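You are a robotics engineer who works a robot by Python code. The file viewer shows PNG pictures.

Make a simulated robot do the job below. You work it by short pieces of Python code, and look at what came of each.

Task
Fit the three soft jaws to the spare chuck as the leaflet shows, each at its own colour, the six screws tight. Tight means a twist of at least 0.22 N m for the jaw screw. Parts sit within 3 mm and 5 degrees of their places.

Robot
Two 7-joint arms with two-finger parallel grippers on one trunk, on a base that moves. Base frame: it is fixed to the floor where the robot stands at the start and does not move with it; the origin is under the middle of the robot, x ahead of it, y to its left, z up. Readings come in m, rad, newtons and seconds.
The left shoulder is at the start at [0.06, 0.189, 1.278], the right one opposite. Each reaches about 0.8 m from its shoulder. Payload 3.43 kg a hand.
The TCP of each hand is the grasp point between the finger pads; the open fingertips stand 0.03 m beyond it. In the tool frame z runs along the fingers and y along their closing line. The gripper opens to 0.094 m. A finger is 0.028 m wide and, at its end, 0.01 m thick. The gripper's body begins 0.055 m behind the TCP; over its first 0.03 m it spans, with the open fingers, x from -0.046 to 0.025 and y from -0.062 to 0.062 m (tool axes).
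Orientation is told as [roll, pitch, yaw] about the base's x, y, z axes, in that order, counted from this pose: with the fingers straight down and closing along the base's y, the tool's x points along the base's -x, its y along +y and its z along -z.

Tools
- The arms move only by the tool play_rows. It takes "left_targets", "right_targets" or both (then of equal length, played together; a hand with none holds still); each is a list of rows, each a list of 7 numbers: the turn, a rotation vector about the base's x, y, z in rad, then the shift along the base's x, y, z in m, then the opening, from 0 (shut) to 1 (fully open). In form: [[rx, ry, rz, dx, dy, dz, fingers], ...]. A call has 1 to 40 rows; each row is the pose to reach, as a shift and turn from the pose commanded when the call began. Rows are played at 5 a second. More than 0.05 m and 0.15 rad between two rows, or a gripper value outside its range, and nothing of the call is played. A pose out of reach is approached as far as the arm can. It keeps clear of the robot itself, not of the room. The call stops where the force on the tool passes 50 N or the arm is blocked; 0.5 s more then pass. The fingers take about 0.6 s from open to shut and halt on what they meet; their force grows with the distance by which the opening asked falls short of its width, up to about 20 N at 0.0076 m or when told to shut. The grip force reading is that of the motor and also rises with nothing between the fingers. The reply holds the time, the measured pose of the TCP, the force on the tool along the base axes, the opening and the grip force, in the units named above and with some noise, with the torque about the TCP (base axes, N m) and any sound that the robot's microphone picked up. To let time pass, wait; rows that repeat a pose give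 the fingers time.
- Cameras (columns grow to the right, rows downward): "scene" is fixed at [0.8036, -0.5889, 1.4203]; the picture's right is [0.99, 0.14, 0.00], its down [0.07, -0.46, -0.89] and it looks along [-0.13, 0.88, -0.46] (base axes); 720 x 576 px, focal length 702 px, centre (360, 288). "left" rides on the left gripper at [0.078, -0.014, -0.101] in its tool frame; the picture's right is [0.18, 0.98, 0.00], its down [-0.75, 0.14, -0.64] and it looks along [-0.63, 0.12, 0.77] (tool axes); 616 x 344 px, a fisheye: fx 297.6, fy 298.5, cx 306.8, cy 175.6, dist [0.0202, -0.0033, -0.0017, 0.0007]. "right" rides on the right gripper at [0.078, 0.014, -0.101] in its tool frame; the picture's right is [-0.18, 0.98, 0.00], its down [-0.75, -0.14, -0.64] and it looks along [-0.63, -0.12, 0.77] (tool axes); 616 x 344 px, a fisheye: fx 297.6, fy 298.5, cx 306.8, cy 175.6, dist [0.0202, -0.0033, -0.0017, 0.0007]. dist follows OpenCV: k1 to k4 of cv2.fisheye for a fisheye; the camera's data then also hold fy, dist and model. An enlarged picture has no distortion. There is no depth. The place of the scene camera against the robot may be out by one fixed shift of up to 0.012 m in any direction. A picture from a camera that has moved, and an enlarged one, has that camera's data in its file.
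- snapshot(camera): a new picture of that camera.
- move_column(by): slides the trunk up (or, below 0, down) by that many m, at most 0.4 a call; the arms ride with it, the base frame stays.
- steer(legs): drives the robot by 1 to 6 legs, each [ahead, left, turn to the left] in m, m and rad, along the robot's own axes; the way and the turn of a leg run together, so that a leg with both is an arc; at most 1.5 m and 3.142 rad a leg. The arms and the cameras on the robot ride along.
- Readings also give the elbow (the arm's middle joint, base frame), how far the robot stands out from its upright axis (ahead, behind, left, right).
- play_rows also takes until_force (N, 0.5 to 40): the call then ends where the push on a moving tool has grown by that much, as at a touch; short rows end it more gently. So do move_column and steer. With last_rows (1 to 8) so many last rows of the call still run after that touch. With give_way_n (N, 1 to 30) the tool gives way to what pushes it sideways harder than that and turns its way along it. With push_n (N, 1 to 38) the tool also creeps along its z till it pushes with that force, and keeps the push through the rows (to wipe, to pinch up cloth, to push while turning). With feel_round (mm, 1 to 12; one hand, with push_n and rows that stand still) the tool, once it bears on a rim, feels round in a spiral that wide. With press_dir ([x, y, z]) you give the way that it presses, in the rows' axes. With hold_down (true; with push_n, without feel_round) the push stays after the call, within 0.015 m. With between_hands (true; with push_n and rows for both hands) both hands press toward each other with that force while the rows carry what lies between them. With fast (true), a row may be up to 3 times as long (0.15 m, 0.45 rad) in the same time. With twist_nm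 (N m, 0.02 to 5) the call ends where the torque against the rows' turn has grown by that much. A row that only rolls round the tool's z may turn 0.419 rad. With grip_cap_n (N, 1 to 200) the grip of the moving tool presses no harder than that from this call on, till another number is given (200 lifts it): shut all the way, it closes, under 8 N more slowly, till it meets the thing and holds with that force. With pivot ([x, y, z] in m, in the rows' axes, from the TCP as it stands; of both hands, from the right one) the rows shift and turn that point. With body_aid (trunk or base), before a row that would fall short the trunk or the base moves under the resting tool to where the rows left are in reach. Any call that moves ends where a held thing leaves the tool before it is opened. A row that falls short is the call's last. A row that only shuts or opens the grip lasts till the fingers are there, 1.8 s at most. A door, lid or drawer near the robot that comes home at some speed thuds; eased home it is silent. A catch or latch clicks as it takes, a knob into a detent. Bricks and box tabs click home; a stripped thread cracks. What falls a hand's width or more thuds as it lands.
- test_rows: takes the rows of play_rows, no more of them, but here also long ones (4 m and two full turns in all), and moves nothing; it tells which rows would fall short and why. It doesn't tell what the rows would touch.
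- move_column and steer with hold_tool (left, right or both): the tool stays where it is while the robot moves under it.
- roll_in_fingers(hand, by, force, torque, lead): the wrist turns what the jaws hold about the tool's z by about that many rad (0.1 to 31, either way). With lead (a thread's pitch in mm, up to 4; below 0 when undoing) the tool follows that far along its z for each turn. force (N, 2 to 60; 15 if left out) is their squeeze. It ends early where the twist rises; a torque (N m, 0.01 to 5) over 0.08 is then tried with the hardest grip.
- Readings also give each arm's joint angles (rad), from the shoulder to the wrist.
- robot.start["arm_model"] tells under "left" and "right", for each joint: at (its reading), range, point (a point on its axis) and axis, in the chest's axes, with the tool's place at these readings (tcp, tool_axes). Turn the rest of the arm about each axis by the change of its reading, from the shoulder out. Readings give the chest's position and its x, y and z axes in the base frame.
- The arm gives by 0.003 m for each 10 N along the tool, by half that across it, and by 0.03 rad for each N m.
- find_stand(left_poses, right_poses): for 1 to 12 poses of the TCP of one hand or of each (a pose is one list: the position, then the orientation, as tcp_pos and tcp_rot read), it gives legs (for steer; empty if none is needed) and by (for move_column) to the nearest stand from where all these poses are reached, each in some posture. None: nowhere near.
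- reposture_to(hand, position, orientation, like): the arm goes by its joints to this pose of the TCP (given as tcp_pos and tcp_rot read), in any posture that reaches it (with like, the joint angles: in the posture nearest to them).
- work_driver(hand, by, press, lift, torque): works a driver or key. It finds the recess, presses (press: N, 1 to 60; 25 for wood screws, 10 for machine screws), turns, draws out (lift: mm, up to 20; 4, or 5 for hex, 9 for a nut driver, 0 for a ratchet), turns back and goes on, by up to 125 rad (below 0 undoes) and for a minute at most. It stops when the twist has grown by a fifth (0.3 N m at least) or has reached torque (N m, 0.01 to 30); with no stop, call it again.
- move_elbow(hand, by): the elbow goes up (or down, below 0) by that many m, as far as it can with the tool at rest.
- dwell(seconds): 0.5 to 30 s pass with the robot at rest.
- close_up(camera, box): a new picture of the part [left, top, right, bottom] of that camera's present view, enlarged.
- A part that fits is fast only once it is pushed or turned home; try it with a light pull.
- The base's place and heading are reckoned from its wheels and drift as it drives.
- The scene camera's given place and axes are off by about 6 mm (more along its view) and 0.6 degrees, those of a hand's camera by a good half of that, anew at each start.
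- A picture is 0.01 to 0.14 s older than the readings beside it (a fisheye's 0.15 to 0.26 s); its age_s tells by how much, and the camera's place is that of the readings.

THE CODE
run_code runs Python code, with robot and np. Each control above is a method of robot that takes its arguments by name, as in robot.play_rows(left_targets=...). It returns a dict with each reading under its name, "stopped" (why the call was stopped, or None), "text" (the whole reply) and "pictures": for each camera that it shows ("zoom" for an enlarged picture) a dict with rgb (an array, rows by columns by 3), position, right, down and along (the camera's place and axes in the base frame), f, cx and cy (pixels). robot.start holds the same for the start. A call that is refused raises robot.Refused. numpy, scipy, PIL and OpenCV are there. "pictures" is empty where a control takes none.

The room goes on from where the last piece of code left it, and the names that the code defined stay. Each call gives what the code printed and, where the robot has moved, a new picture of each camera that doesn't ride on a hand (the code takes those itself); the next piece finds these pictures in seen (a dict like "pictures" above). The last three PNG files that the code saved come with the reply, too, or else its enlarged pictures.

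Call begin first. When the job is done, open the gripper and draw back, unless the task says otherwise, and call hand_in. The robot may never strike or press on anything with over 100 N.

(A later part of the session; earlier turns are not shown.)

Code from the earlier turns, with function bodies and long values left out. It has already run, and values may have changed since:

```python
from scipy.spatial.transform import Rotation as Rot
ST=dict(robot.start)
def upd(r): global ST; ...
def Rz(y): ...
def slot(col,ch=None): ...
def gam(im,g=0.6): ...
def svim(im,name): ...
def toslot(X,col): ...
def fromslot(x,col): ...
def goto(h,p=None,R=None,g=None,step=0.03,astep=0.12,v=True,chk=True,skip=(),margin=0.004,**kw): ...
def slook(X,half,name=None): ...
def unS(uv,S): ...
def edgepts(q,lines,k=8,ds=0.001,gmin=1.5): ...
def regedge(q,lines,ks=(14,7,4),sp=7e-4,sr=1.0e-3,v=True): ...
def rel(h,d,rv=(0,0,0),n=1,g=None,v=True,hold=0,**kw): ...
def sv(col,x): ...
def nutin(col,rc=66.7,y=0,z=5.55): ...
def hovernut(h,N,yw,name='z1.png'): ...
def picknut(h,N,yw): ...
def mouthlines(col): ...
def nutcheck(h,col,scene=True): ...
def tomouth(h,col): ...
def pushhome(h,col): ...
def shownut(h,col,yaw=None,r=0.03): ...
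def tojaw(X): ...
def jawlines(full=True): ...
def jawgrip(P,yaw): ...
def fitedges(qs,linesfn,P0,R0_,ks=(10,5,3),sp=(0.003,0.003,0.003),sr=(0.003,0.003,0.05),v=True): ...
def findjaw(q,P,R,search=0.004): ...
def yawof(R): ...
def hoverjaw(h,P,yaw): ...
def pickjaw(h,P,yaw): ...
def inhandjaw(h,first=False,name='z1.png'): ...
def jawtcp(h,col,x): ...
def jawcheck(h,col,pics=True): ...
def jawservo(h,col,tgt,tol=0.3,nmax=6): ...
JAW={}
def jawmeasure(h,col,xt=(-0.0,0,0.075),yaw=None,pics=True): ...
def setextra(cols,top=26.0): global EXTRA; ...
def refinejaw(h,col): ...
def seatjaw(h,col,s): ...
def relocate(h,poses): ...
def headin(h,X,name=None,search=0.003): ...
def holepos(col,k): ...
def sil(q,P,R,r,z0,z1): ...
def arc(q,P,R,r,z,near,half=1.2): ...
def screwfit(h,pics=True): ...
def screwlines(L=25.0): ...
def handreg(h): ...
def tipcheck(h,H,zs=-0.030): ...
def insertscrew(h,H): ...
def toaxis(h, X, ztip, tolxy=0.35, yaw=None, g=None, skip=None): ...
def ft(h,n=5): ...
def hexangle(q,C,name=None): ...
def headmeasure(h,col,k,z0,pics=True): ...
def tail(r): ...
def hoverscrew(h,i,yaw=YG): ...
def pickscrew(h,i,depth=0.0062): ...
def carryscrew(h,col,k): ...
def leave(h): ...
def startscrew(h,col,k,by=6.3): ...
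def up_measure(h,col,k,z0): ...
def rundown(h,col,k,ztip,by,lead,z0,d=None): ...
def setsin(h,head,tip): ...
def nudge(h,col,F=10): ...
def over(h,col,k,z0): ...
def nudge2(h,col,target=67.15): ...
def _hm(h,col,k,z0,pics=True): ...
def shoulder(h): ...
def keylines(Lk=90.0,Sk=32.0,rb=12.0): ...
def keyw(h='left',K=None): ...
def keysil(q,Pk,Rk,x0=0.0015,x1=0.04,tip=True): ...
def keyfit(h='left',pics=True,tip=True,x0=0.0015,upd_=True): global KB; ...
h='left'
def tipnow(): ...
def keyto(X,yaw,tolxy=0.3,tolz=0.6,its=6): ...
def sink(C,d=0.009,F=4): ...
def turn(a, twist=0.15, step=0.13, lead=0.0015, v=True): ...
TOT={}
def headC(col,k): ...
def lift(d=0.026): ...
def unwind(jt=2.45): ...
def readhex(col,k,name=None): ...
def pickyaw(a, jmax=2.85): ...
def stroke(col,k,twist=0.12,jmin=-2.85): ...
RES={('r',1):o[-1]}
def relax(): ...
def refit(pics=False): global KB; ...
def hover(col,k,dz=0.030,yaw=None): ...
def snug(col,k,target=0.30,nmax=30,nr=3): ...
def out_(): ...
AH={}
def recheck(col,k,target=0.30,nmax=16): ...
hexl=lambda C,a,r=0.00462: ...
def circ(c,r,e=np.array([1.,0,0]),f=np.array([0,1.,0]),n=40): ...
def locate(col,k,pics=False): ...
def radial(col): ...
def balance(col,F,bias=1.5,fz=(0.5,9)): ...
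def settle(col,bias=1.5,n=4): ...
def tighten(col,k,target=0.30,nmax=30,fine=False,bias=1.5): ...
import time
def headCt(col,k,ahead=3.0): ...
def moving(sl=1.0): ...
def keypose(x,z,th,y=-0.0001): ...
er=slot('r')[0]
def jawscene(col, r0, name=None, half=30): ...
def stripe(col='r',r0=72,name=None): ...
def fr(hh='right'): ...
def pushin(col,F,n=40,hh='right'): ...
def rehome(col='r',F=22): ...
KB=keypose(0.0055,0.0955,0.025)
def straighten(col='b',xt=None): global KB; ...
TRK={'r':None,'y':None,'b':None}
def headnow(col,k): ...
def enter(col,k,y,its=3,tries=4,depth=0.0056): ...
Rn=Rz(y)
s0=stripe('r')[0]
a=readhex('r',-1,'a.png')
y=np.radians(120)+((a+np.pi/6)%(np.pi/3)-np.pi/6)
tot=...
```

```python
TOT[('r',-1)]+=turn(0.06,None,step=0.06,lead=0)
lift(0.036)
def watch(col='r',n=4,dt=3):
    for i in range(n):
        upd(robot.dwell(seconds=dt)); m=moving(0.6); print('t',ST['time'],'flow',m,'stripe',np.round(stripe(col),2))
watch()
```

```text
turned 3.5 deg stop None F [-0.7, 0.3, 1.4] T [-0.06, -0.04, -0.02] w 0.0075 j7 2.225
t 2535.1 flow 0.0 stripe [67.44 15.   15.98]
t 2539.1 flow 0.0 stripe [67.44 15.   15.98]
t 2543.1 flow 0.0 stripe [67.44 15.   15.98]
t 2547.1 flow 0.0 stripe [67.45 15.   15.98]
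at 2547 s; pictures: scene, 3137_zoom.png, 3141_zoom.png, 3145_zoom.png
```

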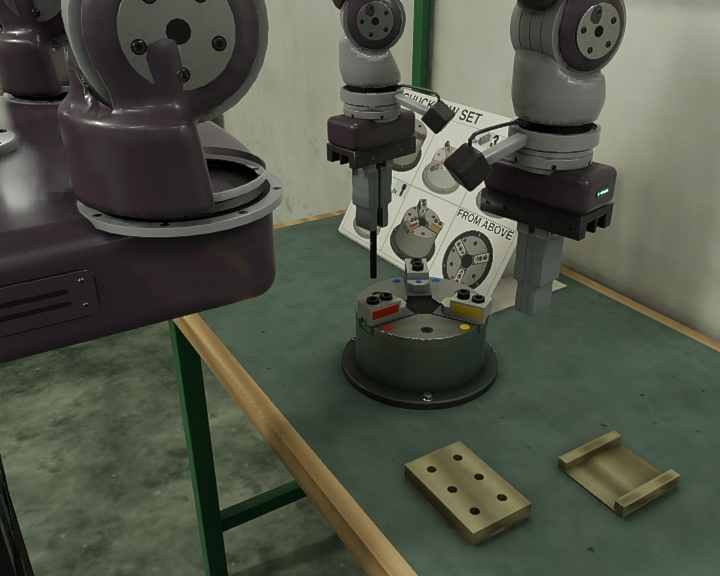

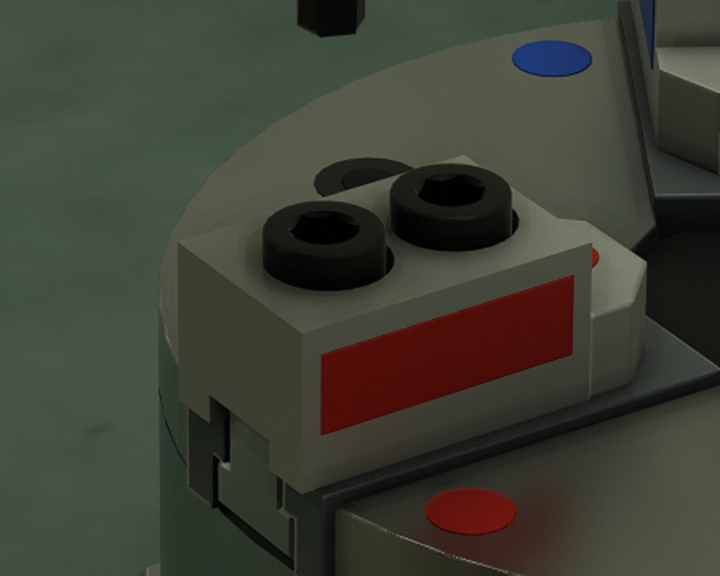

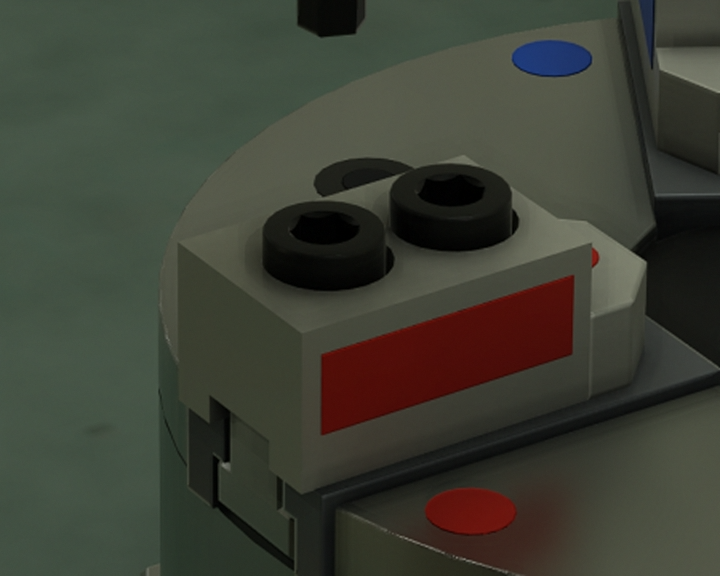

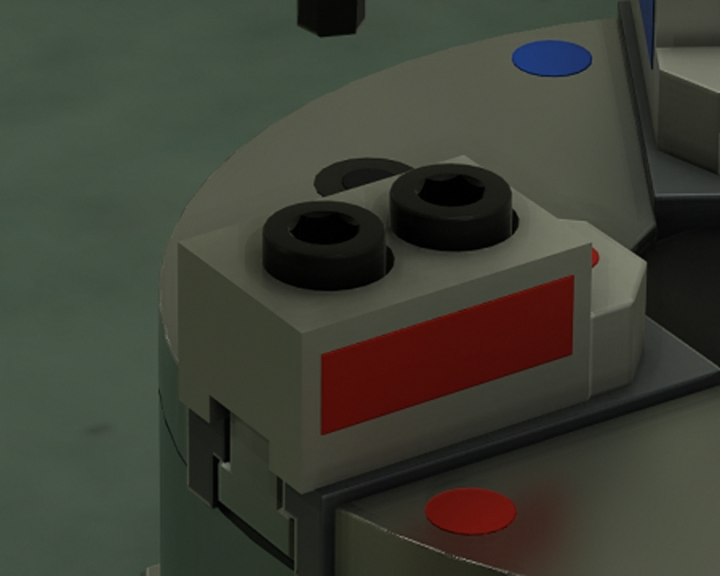

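```python
TRK['r']=None
def prep(col,k,dz=0.036,yaw=2.6,name='a.png'):
    if abs(ST['left_joint angles'][6]-2.4)>0.7: unwind()
    hover(col,k,dz); refit(); locate(col,k); a=readhex(col,k,name); AH[(col,k)]=a; return a
def probe(col,k,n=6,da=0.035,stop=0.5,nr=4):
    t0=TOT[(col,k)]; out=[]
    for i in range(n):
        TOT[(col,k)]+=turn(da,None,step=0.06,lead=0,v=False); t1=ST['left_wrist_torque'][2]; ta=ST['time']
        F,T=ft(h,nr); fl=ST['time']-ta-0.5*nr
        out.append((np.degrees(TOT[(col,k)]-t0),t1,T[2]))
        print('  +%.1f Tz first %.2f mean %.3f  F %s w %.4f flow %.1f'%(out[-1][0],t1,T[2],np.round(F,1),ST['left_gripper_width'],fl))
        if T[2]>=stop or ST['left_gripper_width']>0.0095 or np.hypot(*F[:2])>6 or F[2]>16: break
        balance(col,F,0.5)
    return out
a=prep('r',-1); a=prep('r',1)
e=enter('r',1,pickyaw(a))
if e[2]<-3.5: o=probe('r',1,n=5,stop=0.27)
```

```text
fitedges 158 [ 0.69 -0.08 -0.37 -2.2  -9.86  1.77] med px 0.23 inl 0.99
tip in tool [ 2.48 -0.46 97.61] axis in tool [ 0.0002 -0.0028  1.    ] world lean [-0.0061 -0.0047]
r -1 head-hole [-0.5  -0.28  4.92] jaw [66.37 -0.24 25.94] yaw 0.0163
hex r -1 18.7 strength 0.14
fitedges 158 [ 0.28 -0.13  0.09  2.61  1.49  0.9 ] med px 0.13 inl 1.0
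tip in tool [ 2.78 -0.54 97.52] axis in tool [-0.0027 -0.0038  1.    ] world lean [ 0.0083 -0.0048]
r 1 head-hole [-0.3  -0.38  4.82] jaw [66.32 -0.23 25.93] yaw 0.0164
hex r 1 22.6 strength 0.11
aim error [-0.31  0.27 -0.2 ] iters 3 -> tip-C [ 0.02  0.07 -6.2 ] stopped False F [0.9, 0.9, -0.7] j7 2.241 t 2556.2
  +1.8 Tz first -0.04 mean 0.005  F [-0.   0.4  0.1] w 0.0076 flow 0.0
  +3.8 Tz first 0.01 mean -0.017  F [-0.3 -0.3  0.3] w 0.0076 flow 0.0
  +5.3 Tz first 0.10 mean 0.083  F [-1.6  0.2  0.1] w 0.0076 flow 0.0
  +6.8 Tz first 0.21 mean 0.180  F [ 0.6 -0.4 -0. ] w 0.0076 flow 0.0
  +10.4 Tz first 0.19 mean 0.175  F [-0.1 -0.8  0.3] w 0.0076 flow 0.0
at 2569 s; pictures: scene, a.png
```

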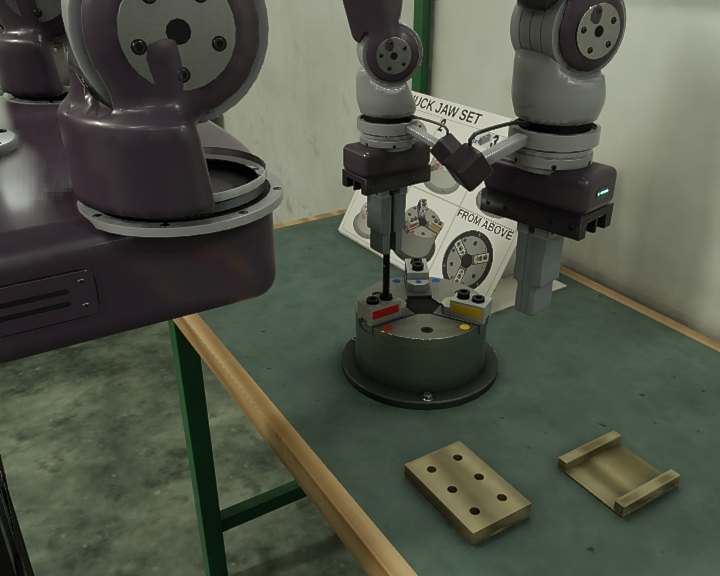

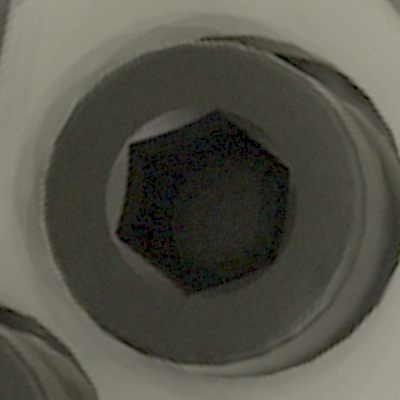

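```python
o=probe('r',1,n=8,da=0.07,stop=0.27)
print(stripe())
```

```text
+3.1 Tz first 0.25 mean 0.198  F [-1.2 -0.9  0.4] w 0.0076 flow 0.0
  +7.3 Tz first 0.17 mean 0.190  F [ 0.2 -0.8  0.5] w 0.0076 flow 0.0
  +12.0 Tz first 0.26 mean 0.237  F [ 0.7 -1.1  3.8] w 0.0082 flow 0.7
  +14.4 Tz first 0.29 mean 0.268  F [ 0.4 -0.   6.2] w 0.0075 flow 0.8
  +18.7 Tz first 0.26 mean 0.272  F [ 0.6 -0.5  2.9] w 0.0075 flow 1.5
[67.4239 15.     15.9508]
at 2589 s; pictures: scene, 3248_zoom.png
```

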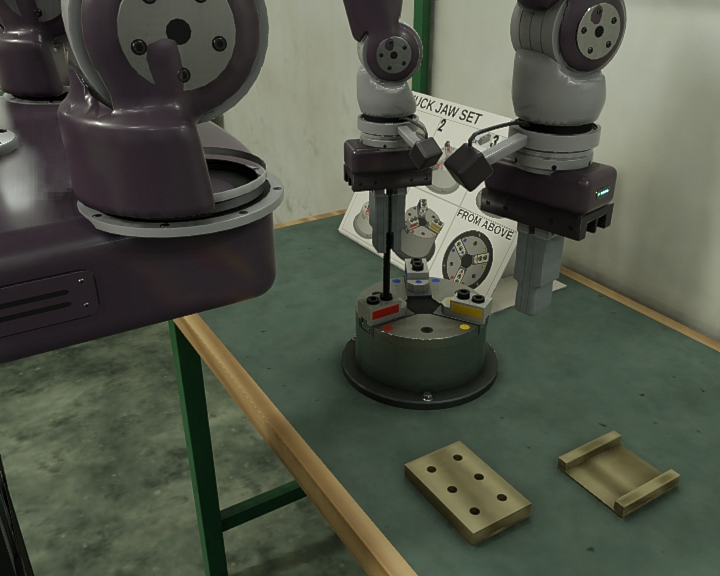

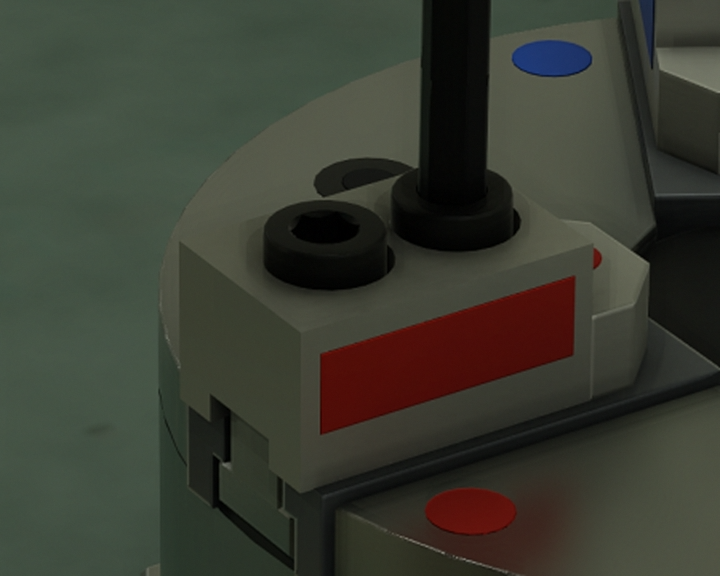

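```python
relax(); lift(0.036); watch(n=5)
svim(gam(slook(headC('r',-1),26)['rgb'],0.6),'c.png')
```

```text
relaxed after 2 F [-0.4 -0.4  2.1] T [-0.03 -0.03  0.  ] w 0.0076
t 2603.7 flow 0.0 stripe [67.44 15.   15.96]
t 2607.7 flow 0.0 stripe [67.45 15.   15.96]
t 2611.7 flow 0.0 stripe [67.46 15.   15.95]
t 2615.7 flow 0.0 stripe [67.48 15.   15.95]
t 2619.8 flow 0.1 stripe [67.5  15.   15.94]
at 2620 s; pictures: scene, c.png
```

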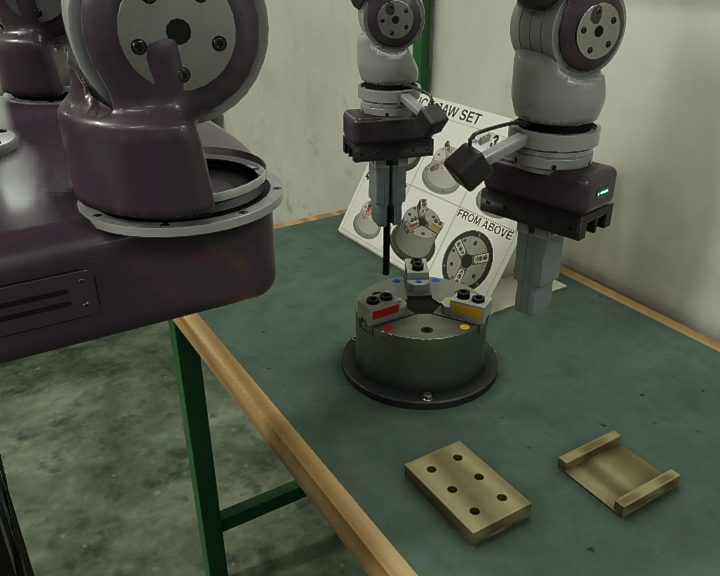

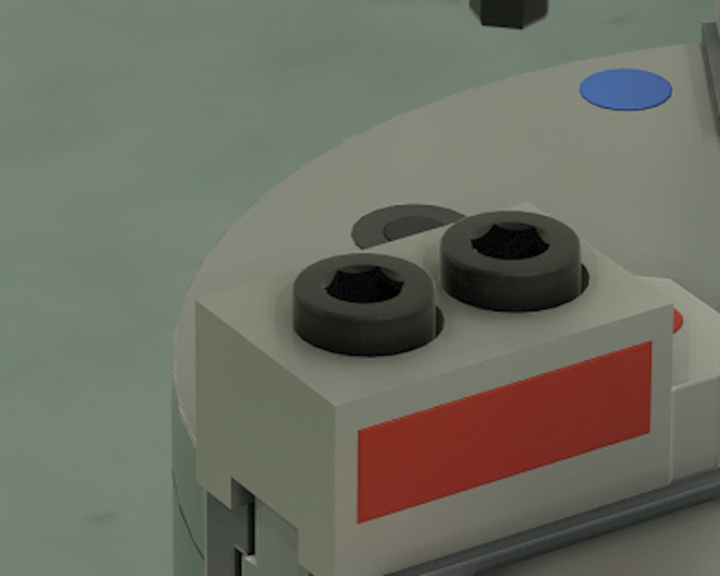

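```python
refit(); locate('r',1); readhex('r',1); readhex('r',-1)
watch(n=5,dt=10)
locate('r',1,pics=True); readhex('r',1); readhex('r',-1)
```

```text
fitedges 162 [-0.26 -0.41 -0.67 -4.84  2.49 -0.47] med px 0.16 inl 0.96
tip in tool [ 3.04 -0.13 98.19] axis in tool [0.0006 0.0005 1.    ] world lean [0.0067 0.0006]
r 1 head-hole [-0.34 -0.2   4.82] jaw [66.24 -0.18 25.93] yaw 0.0026
hex r 1 1.5 strength 0.12
hex r -1 17.5 strength 0.14
t 2630.8 flow 0.0 stripe [67.54 15.   15.93]
t 2641.8 flow 0.0 stripe [67.57 15.   15.93]
t 2652.8 flow 0.0 stripe [67.58 15.   15.92]
t 2663.8 flow 0.0 stripe [67.59 15.   15.91]
t 2674.9 flow 0.1 stripe [67.61 15.   15.9 ]
r 1 head-hole [-0.24 -0.06  4.83] jaw [66.42 -0.09 25.94] yaw 0.0028
hex r 1 1.3 strength 0.13
hex r -1 16.9 strength 0.11
at 2675 s; pictures: scene, z1.png, z2.png
```

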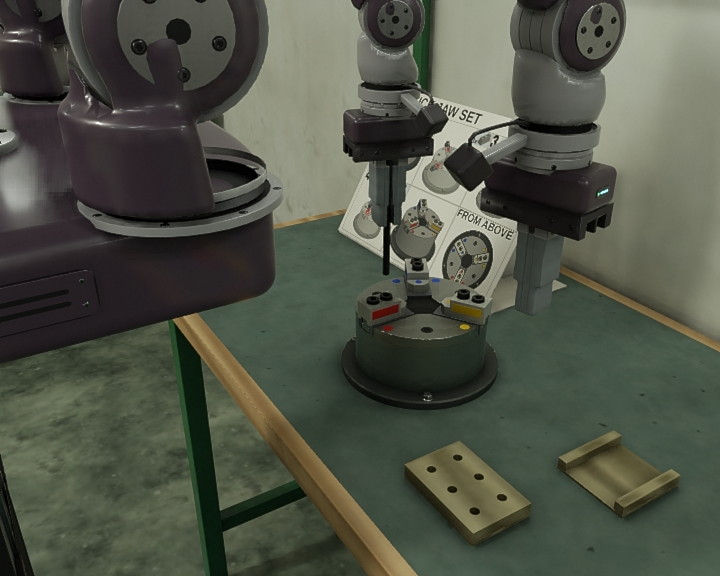

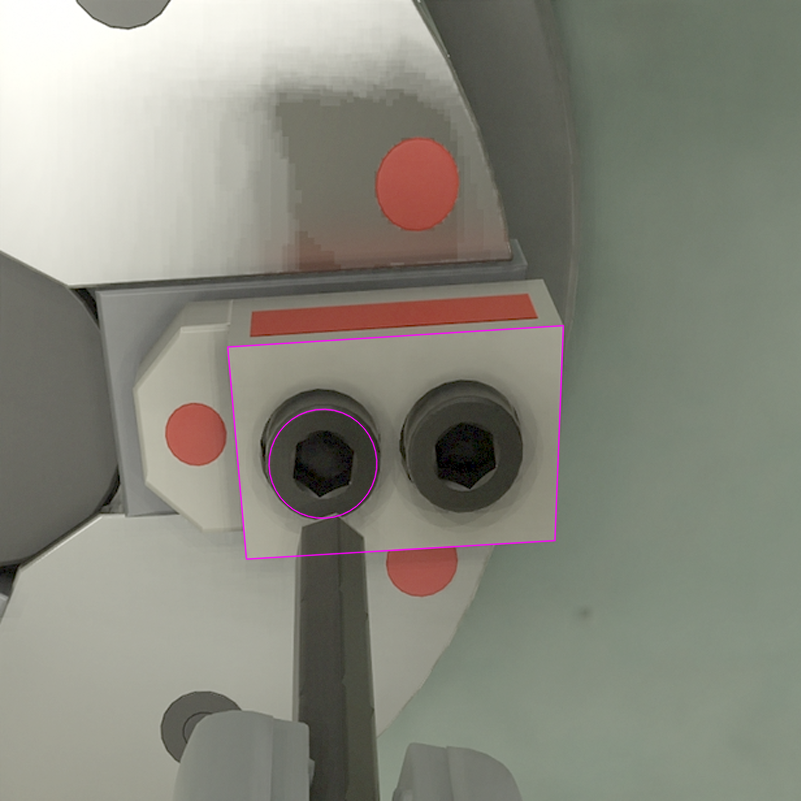

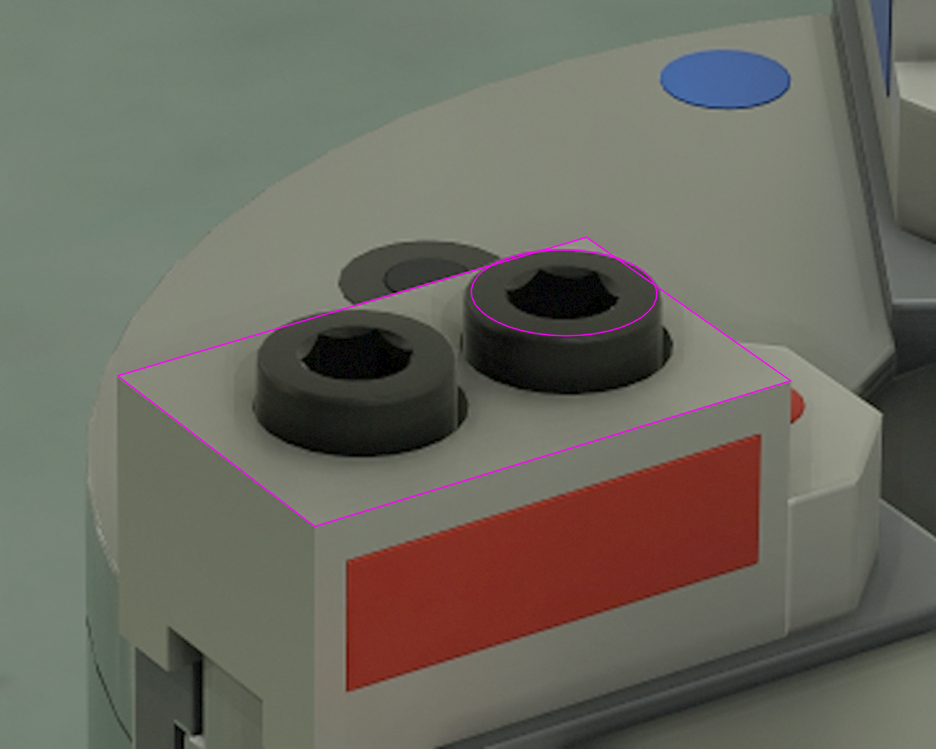

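```python
def upto(col,k,target,nmax=14,nr=3):
    t0=TOT.get((col,k),0); TOT[(col,k)]=t0; out=[]; t=0
    for i in range(nmax):
        da=0.06 if (i<2 or target-t<0.045) else float(np.clip((target-t)/0.25*0.6,0.06,0.2))
        TOT[(col,k)]+=turn(da,None,step=0.06,lead=0,v=False); t1=ST['left_wrist_torque'][2]
        F,T=ft(h,nr); t=T[2]
        if t>=target-0.012: F2,T2=ft(h,4); t=(t*nr+T2[2]*4)/(nr+4)
        out.append((np.degrees(TOT[(col,k)]-t0),t1,t))
        print('  +%.1f j7 %.2f Tz first %.2f mean %.3f  F %s w %.4f'%(out[-1][0],ST['left_joint angles'][6],t1,t,np.round(F,1),ST['left_gripper_width']),[l for l in ST['text'].split('\n') if 'sound' in l or 'heard' in l])
        if t>=target-0.004 or ST['left_gripper_width']>0.0095 or np.hypot(*F[:2])>6 or F[2]>16 or ST['left_joint angles'][6]<-2.7: break
        balance(col,F,0.5)
    RES[(col,k)]=t; return out
a=prep('r',-1); e=enter('r',-1,pickyaw(a))
if e[2]<-3.5:
    o=upto('r',-1,0.27); relax(); lift(0.036); watch(n=4,dt=6); readhex('r',-1)
```

```text
fitedges 162 [ -0.27   0.28  -0.42 -12.84  -6.54  -1.1 ] med px 0.25 inl 0.91
tip in tool [ 2.67 -0.01 98.6 ] axis in tool [0.015  0.0003 0.9999] world lean [-0.009   0.0201]
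r -1 head-hole [-0.37 -0.01  4.9 ] jaw [66.44 -0.08 25.95] yaw 0.0026
hex r -1 16.8 strength 0.11
aim error [-0.43  0.64 -0.22] iters 3 -> tip-C [-0.22  0.28 -5.69] stopped False F [-0.1, 0.1, -0.1] j7 2.154 t 2682.7
  +2.9 j7 2.10 Tz first 0.02 mean 0.037  F [0.1 0.1 2.2] w 0.0076 []
  +5.6 j7 2.05 Tz first 0.15 mean 0.137  F [ 2.2  0.5 -1. ] w 0.0076 []
  +15.2 j7 1.89 Tz first 0.26 mean 0.253  F [0.3 1.  0.3] w 0.0081 []
  +18.7 j7 1.82 Tz first 0.28 mean 0.264  F [-1.5  0.9  8.4] w 0.0076 []
  +23.1 j7 1.75 Tz first 0.26 mean 0.280  F [ 0.  -0.1  0.9] w 0.0079 []
relaxed after 3 F [-1.7   0.45  2.65] T [0.035 0.1   0.02 ] w 0.0075
t 2729.5 flow 1.0 stripe [67.49 15.   15.82]
t 2738.8 flow 1.0 stripe [67.5  15.   15.82]
t 2748.2 flow 1.0 stripe [67.5  15.   15.81]
t 2757.5 flow 1.0 stripe [67.51 15.   15.8 ]
hex r -1 0.6 strength 0.1
at 2761 s; pictures: scene, a.png
```

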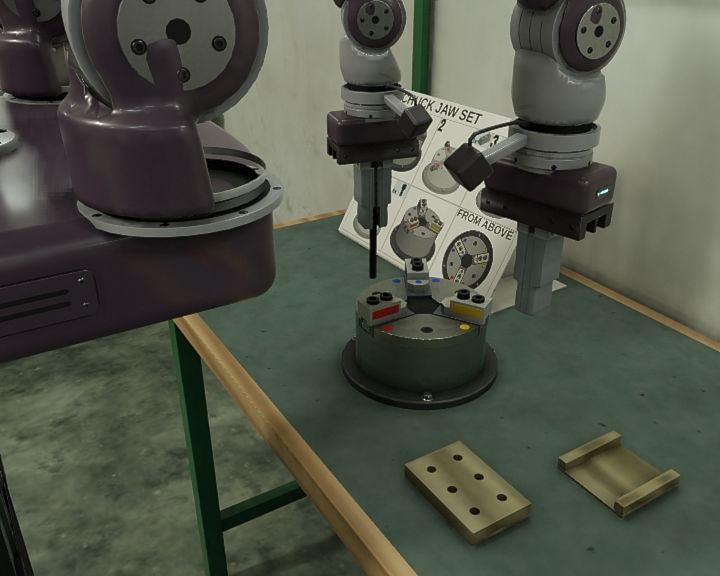

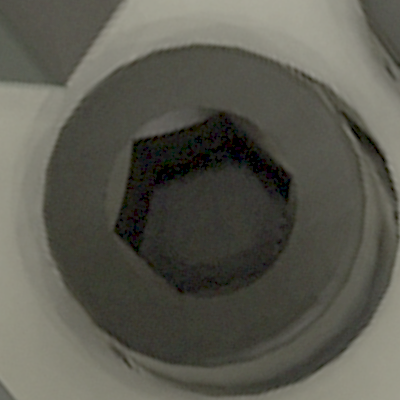

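```python
for i in range(4):
    print('t',ST['time'],np.round(stripe(),2)); locate('r',1); readhex('r',1); readhex('r',-1); upd(robot.dwell(seconds=8))
svim(gam(slook(headC('r',-1)+[0,0,-0.015],26)['rgb'],0.6),'c.png')
```

```text
t 2757.5 [67.52 15.   15.8 ]
r 1 head-hole [-0.45  0.12  4.75] jaw [66.33  0.03 25.92] yaw -0.0024
hex r 1 2.5 strength 0.1
hex r -1 0.9 strength 0.12
t 2783.2 [67.54 15.   15.8 ]
r 1 head-hole [-0.42  0.14  4.78] jaw [66.38  0.05 25.94] yaw -0.0025
hex r 1 2.6 strength 0.11
hex r -1 0.7 strength 0.12
t 2802.7 [67.59 15.   15.79]
r 1 head-hole [-0.4   0.18  4.76] jaw [66.41  0.06 25.94] yaw -0.0025
hex r 1 2.8 strength 0.1
hex r -1 0.9 strength 0.12
t 2822.1 [67.64 15.   15.78]
r 1 head-hole [-0.37  0.2   4.77] jaw [66.45  0.06 25.94] yaw -0.0019
hex r 1 2.5 strength 0.11
hex r -1 0.6 strength 0.13
at 2843 s; pictures: scene, c.png
```

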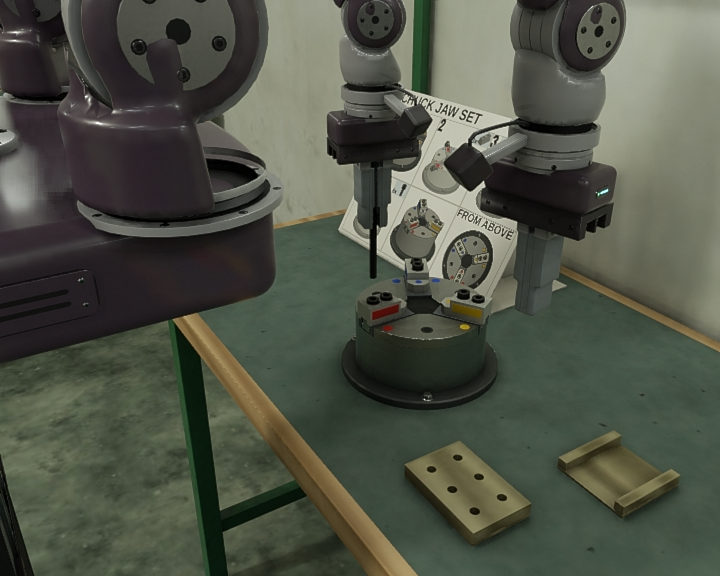

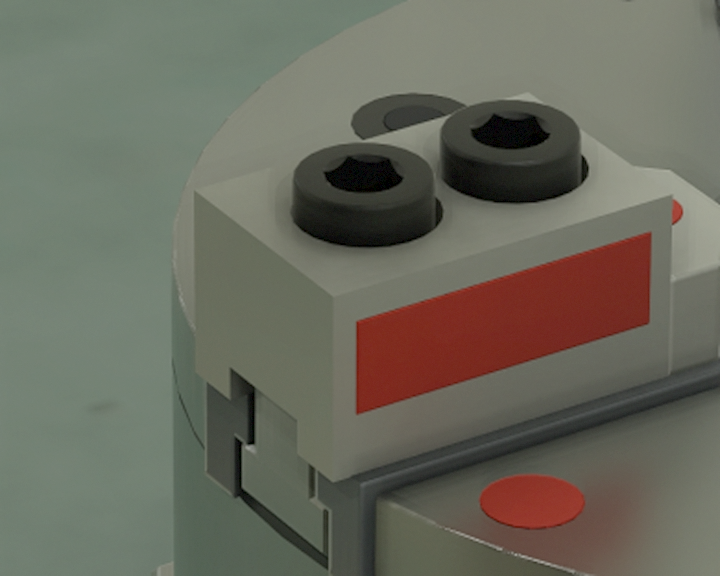

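```python
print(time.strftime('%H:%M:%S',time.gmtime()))
a=prep('r',1); e=enter('r',1,pickyaw(a))
if e[2]<-3.5:
    o=upto('r',1,0.31); relax(); lift(0.036)
    for i in range(3):
        print('t',ST['time'],np.round(stripe(),2),'flow',moving(0.6)); locate('r',1); upd(robot.dwell(seconds=8))
    readhex('r',1); readhex('r',-1)
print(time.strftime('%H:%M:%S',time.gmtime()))
```

```text
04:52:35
fitedges 162 [ 0.42 -0.74 -0.28 11.83  8.51 -0.26] med px 0.18 inl 0.94
tip in tool [ 3.52 -0.05 98.89] axis in tool [0.0006 0.0025 1.    ] world lean [-0.0021  0.0048]
r 1 head-hole [-0.27  0.14  4.86] jaw [66.55  0.08 25.95] yaw -0.0016
hex r 1 1.2 strength 0.14
aim error [ 0.44 -0.48  0.  ] iters 3 -> tip-C [ 0.49 -0.48  0.18] stopped True F [-0.5, -0.7, -0.1] j7 1.866 t 2876.6
aim error [-0.09  0.19 -0.31] iters 3 -> tip-C [ 0.08 -0.02 -5.26] stopped False F [-0.4, -0.6, -0.1] j7 1.864 t 2897.2
  +3.2 j7 1.81 Tz first 0.02 mean -0.010  F [ 0.4 -0.1  0.3] w 0.0075 []
  +6.2 j7 1.76 Tz first 0.17 mean 0.157  F [ 0.4 -0.5 -0.2] w 0.0076 []
  +17.1 j7 1.58 Tz first 0.30 mean 0.311  F [-0.1  2.   3.8] w 0.0080 []
relaxed after 2 F [ 0.85 -0.6  -0.5 ] T [ 0.    -0.06   0.035] w 0.0077
t 2923.0 [67.79 15.   15.79] flow 1.0
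r 1 head-hole [-0.22  0.18  4.82] jaw [66.62  0.05 25.95] yaw -0.0032
t 2938.4 [67.81 15.   15.8 ] flow 1.0
r 1 head-hole [-0.19  0.22  4.82] jaw [66.67  0.04 25.93] yaw -0.0028
t 2954.2 [67.85 15.   15.8 ] flow 1.0
r 1 head-hole [-0.15  0.24  4.85] jaw [66.73  0.06 25.95] yaw -0.0024
hex r 1 52.2 strength 0.12
hex r -1 59.0 strength 0.11
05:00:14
at 2975 s; pictures: scene, a.png
```

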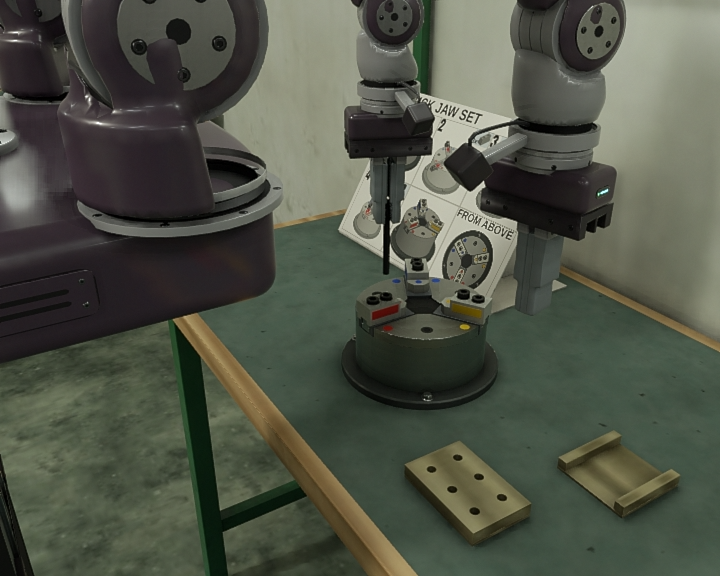

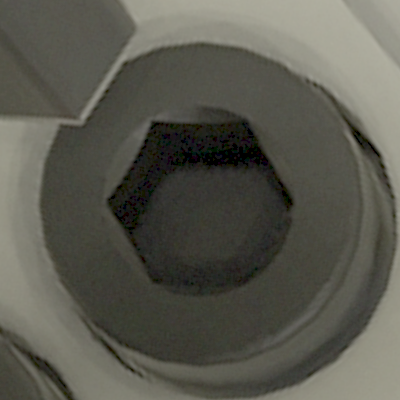

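```python
def stroke(col,k,twist=0.10,jmin=-2.85):
    while True:
        a=min(1.4,ST['left_joint angles'][6]-jmin)
        if a<0.15: return 'end'
        TOT[(col,k)]=TOT.get((col,k),0)+turn(a,twist,step=0.14)
        if ST['stopped']: return 'twist' if 'torque grew' in ST['stopped'] else ST['stopped']
        F=np.array(ST['left_wrist_force'])
        if np.hypot(*F[:2])>5 or abs(F[2])>12: return 'force'
        if F[2]>3: rel(h,[0,0,0.0004],v=False)
        balance(col,F,0.3)
def rundown(col,first=True,nst=4):
    for i in range(nst):
        if abs(ST['left_joint angles'][6]-2.4)>0.7: unwind()
        hover(col,1,0.036); refit()
        if first and i==0: locate(col,1)
        a=readhex(col,1,'a.png'); e=enter(col,1,pickyaw(a))
        if e[2]>-3.5: return 'no entry'
        s=stroke(col,1); print(s,'total',round(np.degrees(TOT[(col,1)])),'red',np.round(stripe()[0],2),'t',ST['time'])
        if s!='end': return s
        lift(0.036)
    return 'more'
rel(h,[0,0,0.01],n=1,v=False); hover('b',1,0.04,yaw=2.9); print(ST['left_joint angles'])
print(rundown('b',nst=1))
```

```text
[-0.229, 0.51, 0.515, 1.564, 0.003, 0.559, 2.44]
fitedges 157 [-0.37  0.23 -1.42  3.44 -0.55  0.3 ] med px 0.17 inl 0.78
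tip in tool [  3.09  -0.18 100.31] axis in tool [ 0.0003 -0.0009  1.    ] world lean [-0.0055 -0.0067]
b 1 head-hole [0.17 0.17 8.17] jaw [67.04  0.21 26.02] yaw -0.0044
hex b 1 38.0 strength 0.1
aim error [ 0.61  0.77 -0.66] iters 3 -> tip-C [ 1.16  0.2  -0.13] stopped True F [0.4, 0.1, 0.4] j7 2.304 t 3013.2
aim error [-0.15 -0.54 -0.68] iters 3 -> tip-C [-0.23 -0.23 -4.42] stopped False F [0.4, -0.1, 1.2] j7 2.302 t 3032.7
turned 80.1 deg stop None F [-1.1, -0.1, 1.0] T [0.03, 0.02, 0.0] w 0.0078 j7 0.904
turned 78.8 deg stop None F [0.4, 1.3, 0.1] T [0.07, -0.05, 0.01] w 0.0078 j7 -0.471
turned 81.4 deg stop None F [-0.2, -1.2, 0.0] T [-0.08, 0.05, -0.01] w 0.0078 j7 -1.892
turned 54.3 deg stop None F [-0.9, 0.5, -0.2] T [0.08, 0.08, 0.03] w 0.0078 j7 -2.841
end total 295 red 68.15 t 3046.3
more
at 3050 s; pictures: scene, a.png
```

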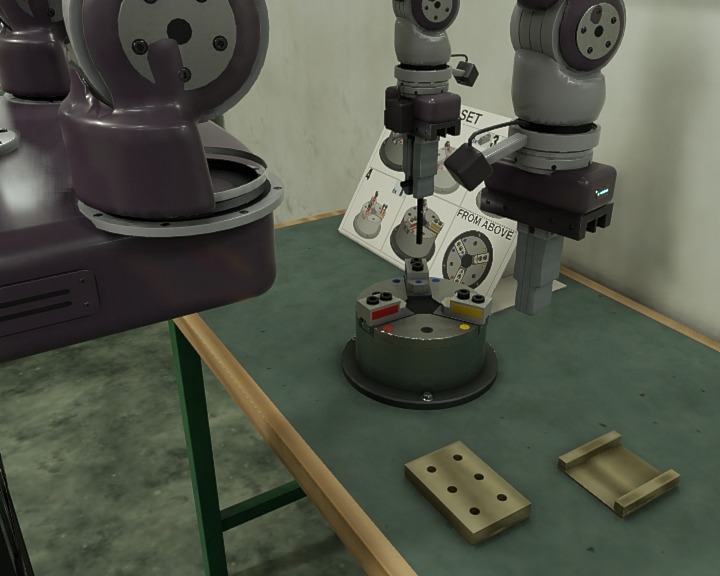

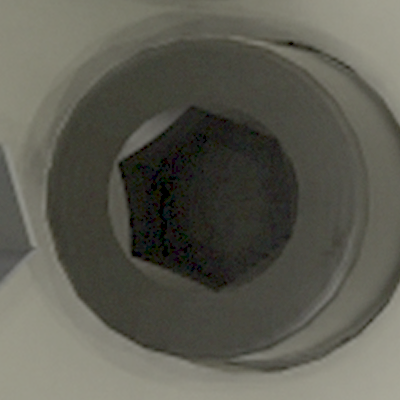

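```python
print(rundown('b',first=False,nst=3))
svim(gam(slook(headC('b',1),26)['rgb'],0.6),'c.png')
```

```text
fitedges 156 [  1.07  -0.05  -0.16   1.98 -12.49  -0.15] med px 0.27 inl 0.89
tip in tool [  4.14  -0.4  100.48] axis in tool [ 0.0119 -0.0061  0.9999] world lean [-0.0166 -0.0059]
hex b 1 45.8 strength 0.14
aim error [-0.04 -0.26 -0.69] iters 3 -> tip-C [-0.04 -0.09 -4.67] stopped False F [0.3, -0.6, 0.6] j7 2.442 t 3085.3
turned 80.9 deg stop None F [-0.5, -0.9, -0.5] T [-0.01, -0.01, 0.03] w 0.0078 j7 1.03
turned 78.9 deg stop None F [-0.8, 0.5, 0.1] T [-0.01, 0.04, 0.0] w 0.0078 j7 -0.344
turned 81.1 deg stop None F [-0.3, 1.0, -0.7] T [-0.03, 0.01, 0.03] w 0.0078 j7 -1.759
turned 62.5 deg stop None F [0.9, 1.1, 0.3] T [0.04, -0.12, -0.01] w 0.0078 j7 -2.85
end total 598 red 68.32 t 3099.7
fitedges 157 [ 0.27 -0.17 -0.1   0.02 -2.2   0.3 ] med px 0.2 inl 0.87
tip in tool [  4.44  -0.31 100.58] axis in tool [ 0.014  -0.0067  0.9999] world lean [-0.0142 -0.0086]
hex b 1 45.1 strength 0.16
aim error [-0.04  0.59  0.24] iters 3 -> tip-C [-0.04  0.03 -5.49] stopped False F [-0.3, 0.9, -0.4] j7 2.442 t 3134.7
turned 80.2 deg stop None F [-0.9, 0.4, 0.5] T [0.03, 0.07, 0.04] w 0.0078 j7 1.042
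turned 81.7 deg stop None F [0.9, -0.3, -0.7] T [-0.05, -0.09, 0.02] w 0.0078 j7 -0.384
turned 41.5 deg stop stopped in row 6 (left hand): the torque grew by the amount asked; the commanded pose is now the measured one F [-0.1, -0.8, 0.9] T [-0.06, 0.04, 0.0] w 0.0078 j7 -1.108
twist total 801 red 68.44 t 3144.7
twist
at 3146 s; pictures: scene, a.png, c.png
```

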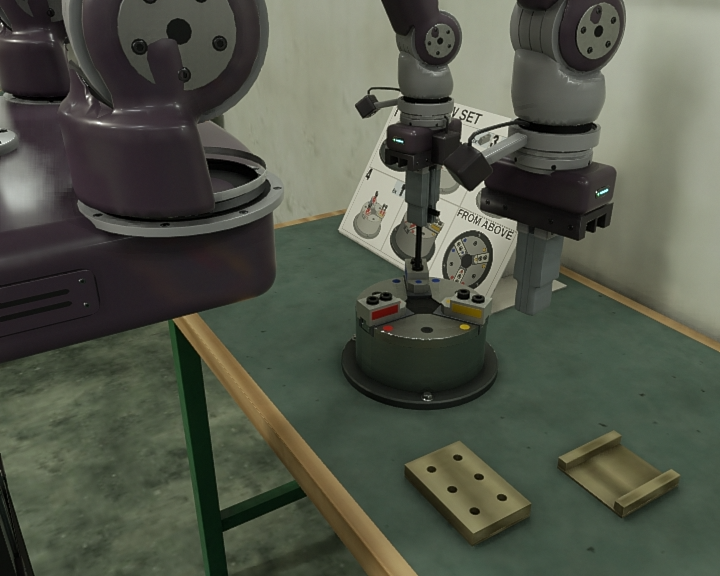

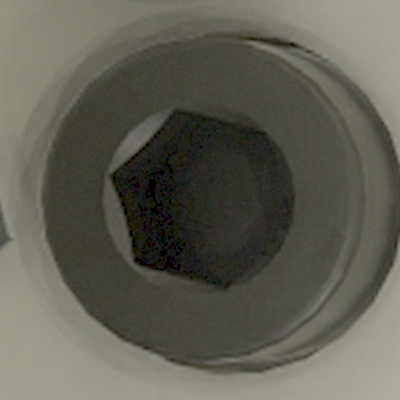

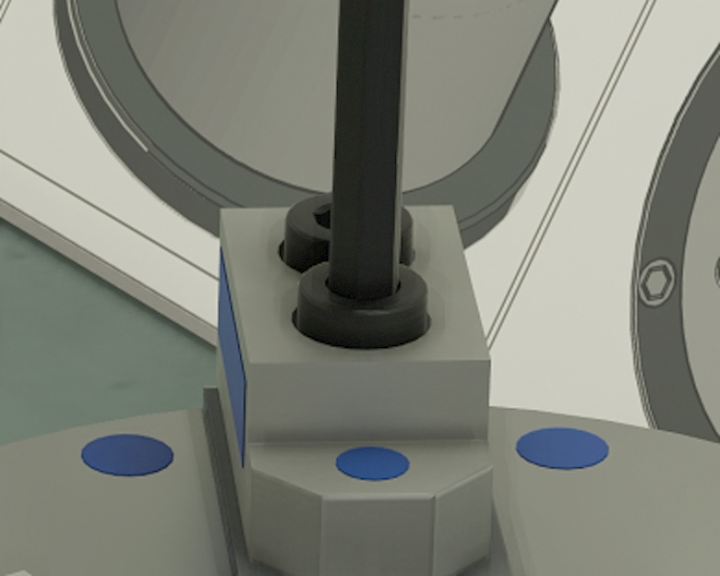

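```python
def upto(col,k,target,nmax=14,nr=2,start=2):
    t0=TOT.get((col,k),0); TOT[(col,k)]=t0; out=[]; t=0
    for i in range(nmax):
        da=0.06 if (i<start or target-t<0.04) else float(np.clip((target-t)/0.27*0.6,0.06,0.26))
        if i==start and start: da=min(da,0.1)
        TOT[(col,k)]+=turn(da,None,step=0.07,lead=0,v=False); t1=ST['left_wrist_torque'][2]
        F,T=ft(h,nr); t=T[2]
        if t>=target-0.015: F2,T2=ft(h,4); t=(t*nr+T2[2]*4)/(nr+4)
        out.append((np.degrees(TOT[(col,k)]-t0),t1,t))
        print('  +%.1f j7 %.2f Tz first %.2f mean %.3f  F %s w %.4f'%(out[-1][0],ST['left_joint angles'][6],t1,t,np.round(F,1),ST['left_gripper_width']),[l for l in ST['text'].split('\n') if 'sound' in l or 'heard' in l])
        if t>=target-0.006 or ST['left_gripper_width']>0.0095 or np.hypot(*F[:2])>6 or F[2]>18 or ST['left_joint angles'][6]<-2.8: break
        balance(col,F,0.3,fz=(0.5,14))
    RES[(col,k)]=t; return out
def relax():
    turn(-0.06,None,lead=0,v=False)
    for i in range(4):
        F,T=ft(h,2)
        if T[2]<0.05: break
        turn(-0.03,None,lead=0,v=False)
    print('relaxed: F',F,'T',T,'w',ST['left_gripper_width'])
o=upto('b',1,0.30,start=0); relax(); lift(0.036); print('red',stripe())
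```

```text
+13.6 j7 -1.34 Tz first 0.17 mean 0.145  F [-2.7  0.6  0.1] w 0.0077 []
  +29.2 j7 -1.62 Tz first 0.21 mean 0.210  F [1.2 0.2 0.1] w 0.0077 []
  +40.9 j7 -1.82 Tz first 0.23 mean 0.185  F [-0.5 -0.3  0.2] w 0.0078 []
  +54.4 j7 -2.06 Tz first 0.27 mean 0.255  F [0.5 0.8 2.7] w 0.0078 []
  +60.2 j7 -2.16 Tz first 0.27 mean 0.280  F [ 2.   0.1 -0.2] w 0.0078 []
  +63.9 j7 -2.23 Tz first 0.29 mean 0.260  F [ 0.3  0.  -0.6] w 0.0078 []
  +66.4 j7 -2.27 Tz first 0.33 mean 0.280  F [-0.7  1.6 -0.3] w 0.0077 []
  +70.6 j7 -2.34 Tz first 0.26 mean 0.278  F [0.  2.2 0.2] w 0.0077 []
  +73.8 j7 -2.40 Tz first 0.35 mean 0.315  F [ 2.4 -0.7  0.2] w 0.0077 []
relaxed: F [0.6  0.35 0.1 ] T [-0.03  -0.095  0.02 ] w 0.0076
red [68.5039 15.     15.7942]
at 3194 s; pictures: scene, 3769_zoom.png
```

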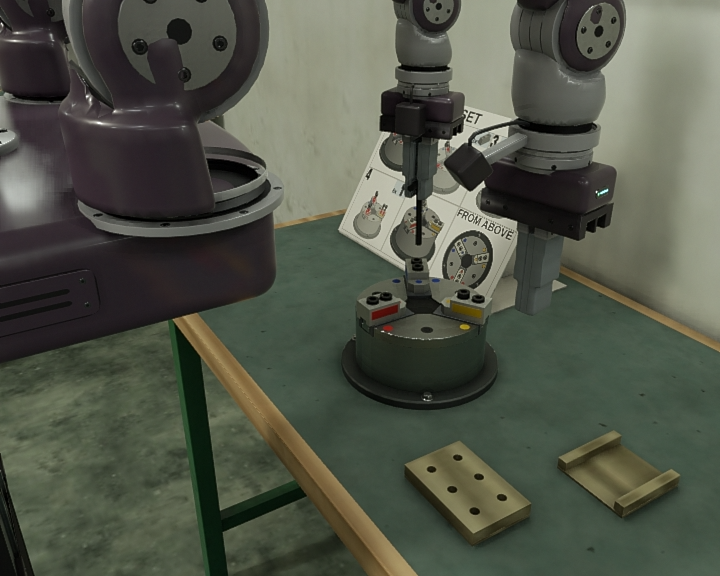

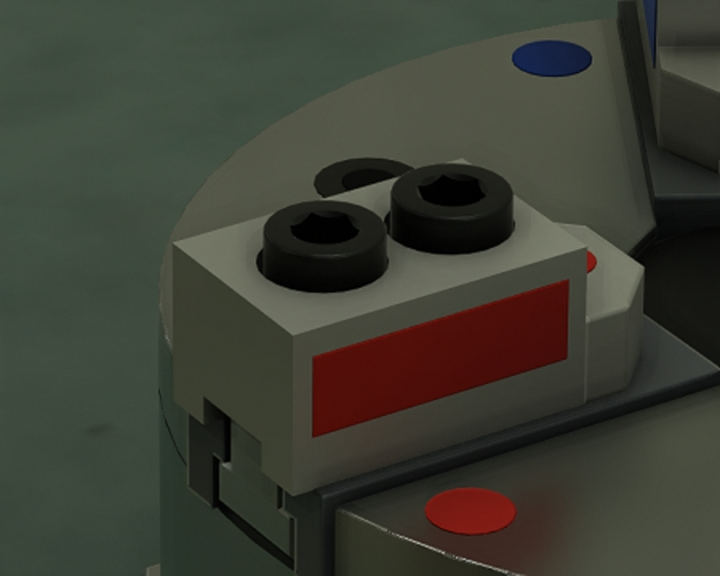

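```python
a=prep('b',-1); e=enter('b',-1,pickyaw(a))
if e[2]<-3.5:
    o=upto('b',-1,0.25,start=0); relax(); lift(0.036)
print('red',stripe(),ST['time'])
```

```text
fitedges 158 [  0.81  -1.22   0.28 -18.46  -8.92   0.63] med px 0.21 inl 0.99
tip in tool [  5.53   0.67 100.29] axis in tool [0.0272 0.009  0.9996] world lean [-0.0247  0.012 ]
b -1 head-hole [-0.23 -0.34  5.12] jaw [67.37 -0.32 25.94] yaw -0.0146
hex b -1 50.2 strength 0.16
aim error [-0.01 -0.3   0.54] iters 2 -> tip-C [-0.04 -0.09 -5.85] stopped True F [-0.1, -0.2, -0.5] j7 2.463 t 3228.6
  +14.9 j7 2.20 Tz first -0.01 mean 0.000  F [-0.6  0.2 -0.8] w 0.0075 []
  +29.6 j7 1.95 Tz first 0.05 mean 0.005  F [ 0.  -0.2  0.2] w 0.0075 []
  +44.9 j7 1.68 Tz first 0.02 mean 0.040  F [0.4 0.  0.3] w 0.0075 []
  +59.8 j7 1.42 Tz first 0.09 mean 0.040  F [-0.3 -0.4 -0.2] w 0.0073 []
  +74.4 j7 1.17 Tz first 0.14 mean 0.110  F [-0.4 -1.4 -0.4] w 0.0073 []
  +88.2 j7 0.93 Tz first 0.18 mean 0.110  F [-1.4  0.8 -0.4] w 0.0077 []
  +103.8 j7 0.64 Tz first 0.20 mean 0.165  F [ 0.  -1.4  2.3] w 0.0077 []
  +112.9 j7 0.47 Tz first 0.27 mean 0.225  F [-2.6 -0.6  8. ] w 0.0082 []
  +115.7 j7 0.41 Tz first 0.26 mean 0.252  F [-1.9 -1.6  5.2] w 0.0077 []
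relaxed: F [ 0.1  -0.4   0.05] T [-0.005  0.02   0.02 ] w 0.0079
red [68.5903 15.     15.8408] 3275.3
at 3276 s; pictures: scene, a.png
```

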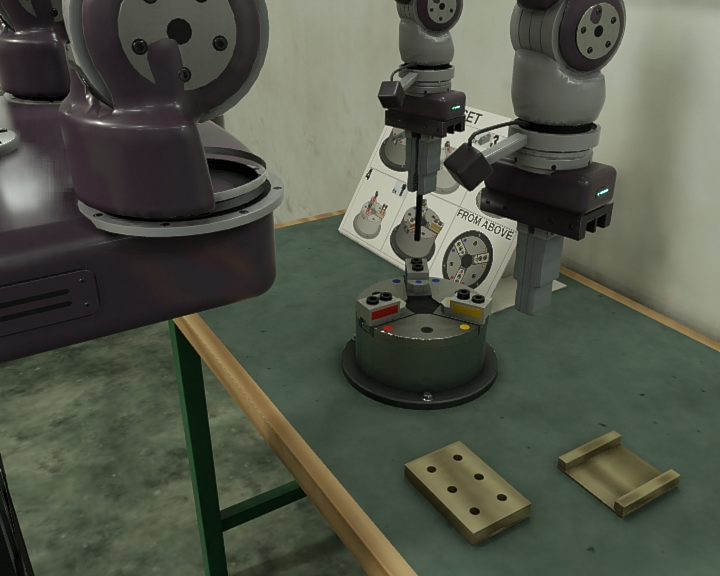

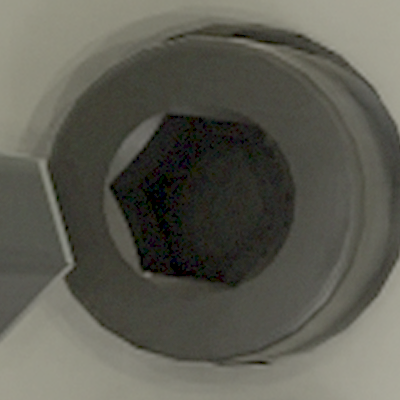

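```python
a=prep('b',1); e=enter('b',1,pickyaw(a))
if e[2]<-3.5:
    o=upto('b',1,0.315); relax(); lift(0.036)
print('red',stripe(),ST['time'])
```

```text
fitedges 127 [-0.54 -0.04  0.    5.26 10.49 -0.69] med px 0.13 inl 0.94
tip in tool [  5.01   0.82 100.29] axis in tool [0.0158 0.006  0.9999] world lean [-0.0172  0.008 ]
b 1 head-hole [ 0.09 -0.37  5.05] jaw [67.18 -0.23 25.9 ] yaw -0.0169
hex b 1 15.0 strength 0.1
aim error [-0.02  0.02 -0.07] iters 2 -> tip-C [-0.55  0.39  0.17] stopped True F [0.3, 0.0, -0.6] j7 1.901 t 3306.4
aim error [-0.02 -0.13  0.13] iters 1 -> tip-C [ 0.22  0.02 -0.15] stopped True F [0.1, -0.5, 1.9] j7 1.899 t 3317.4
aim error [-0.44  0.35 -0.06] iters 3 -> tip-C [-1.08  0.09  0.24] stopped True F [-0.4, -1.4, 0.3] j7 1.901 t 3336.1
aim error [ 0.82 -0.4  -0.27] iters 3 -> tip-C [1.22 0.14 0.19] stopped True F [-0.5, -0.2, 0.1] j7 1.904 t 3354.3
red [68.7016 15.     15.8835] 3357.7
at 3359 s; pictures: scene, a.png
```

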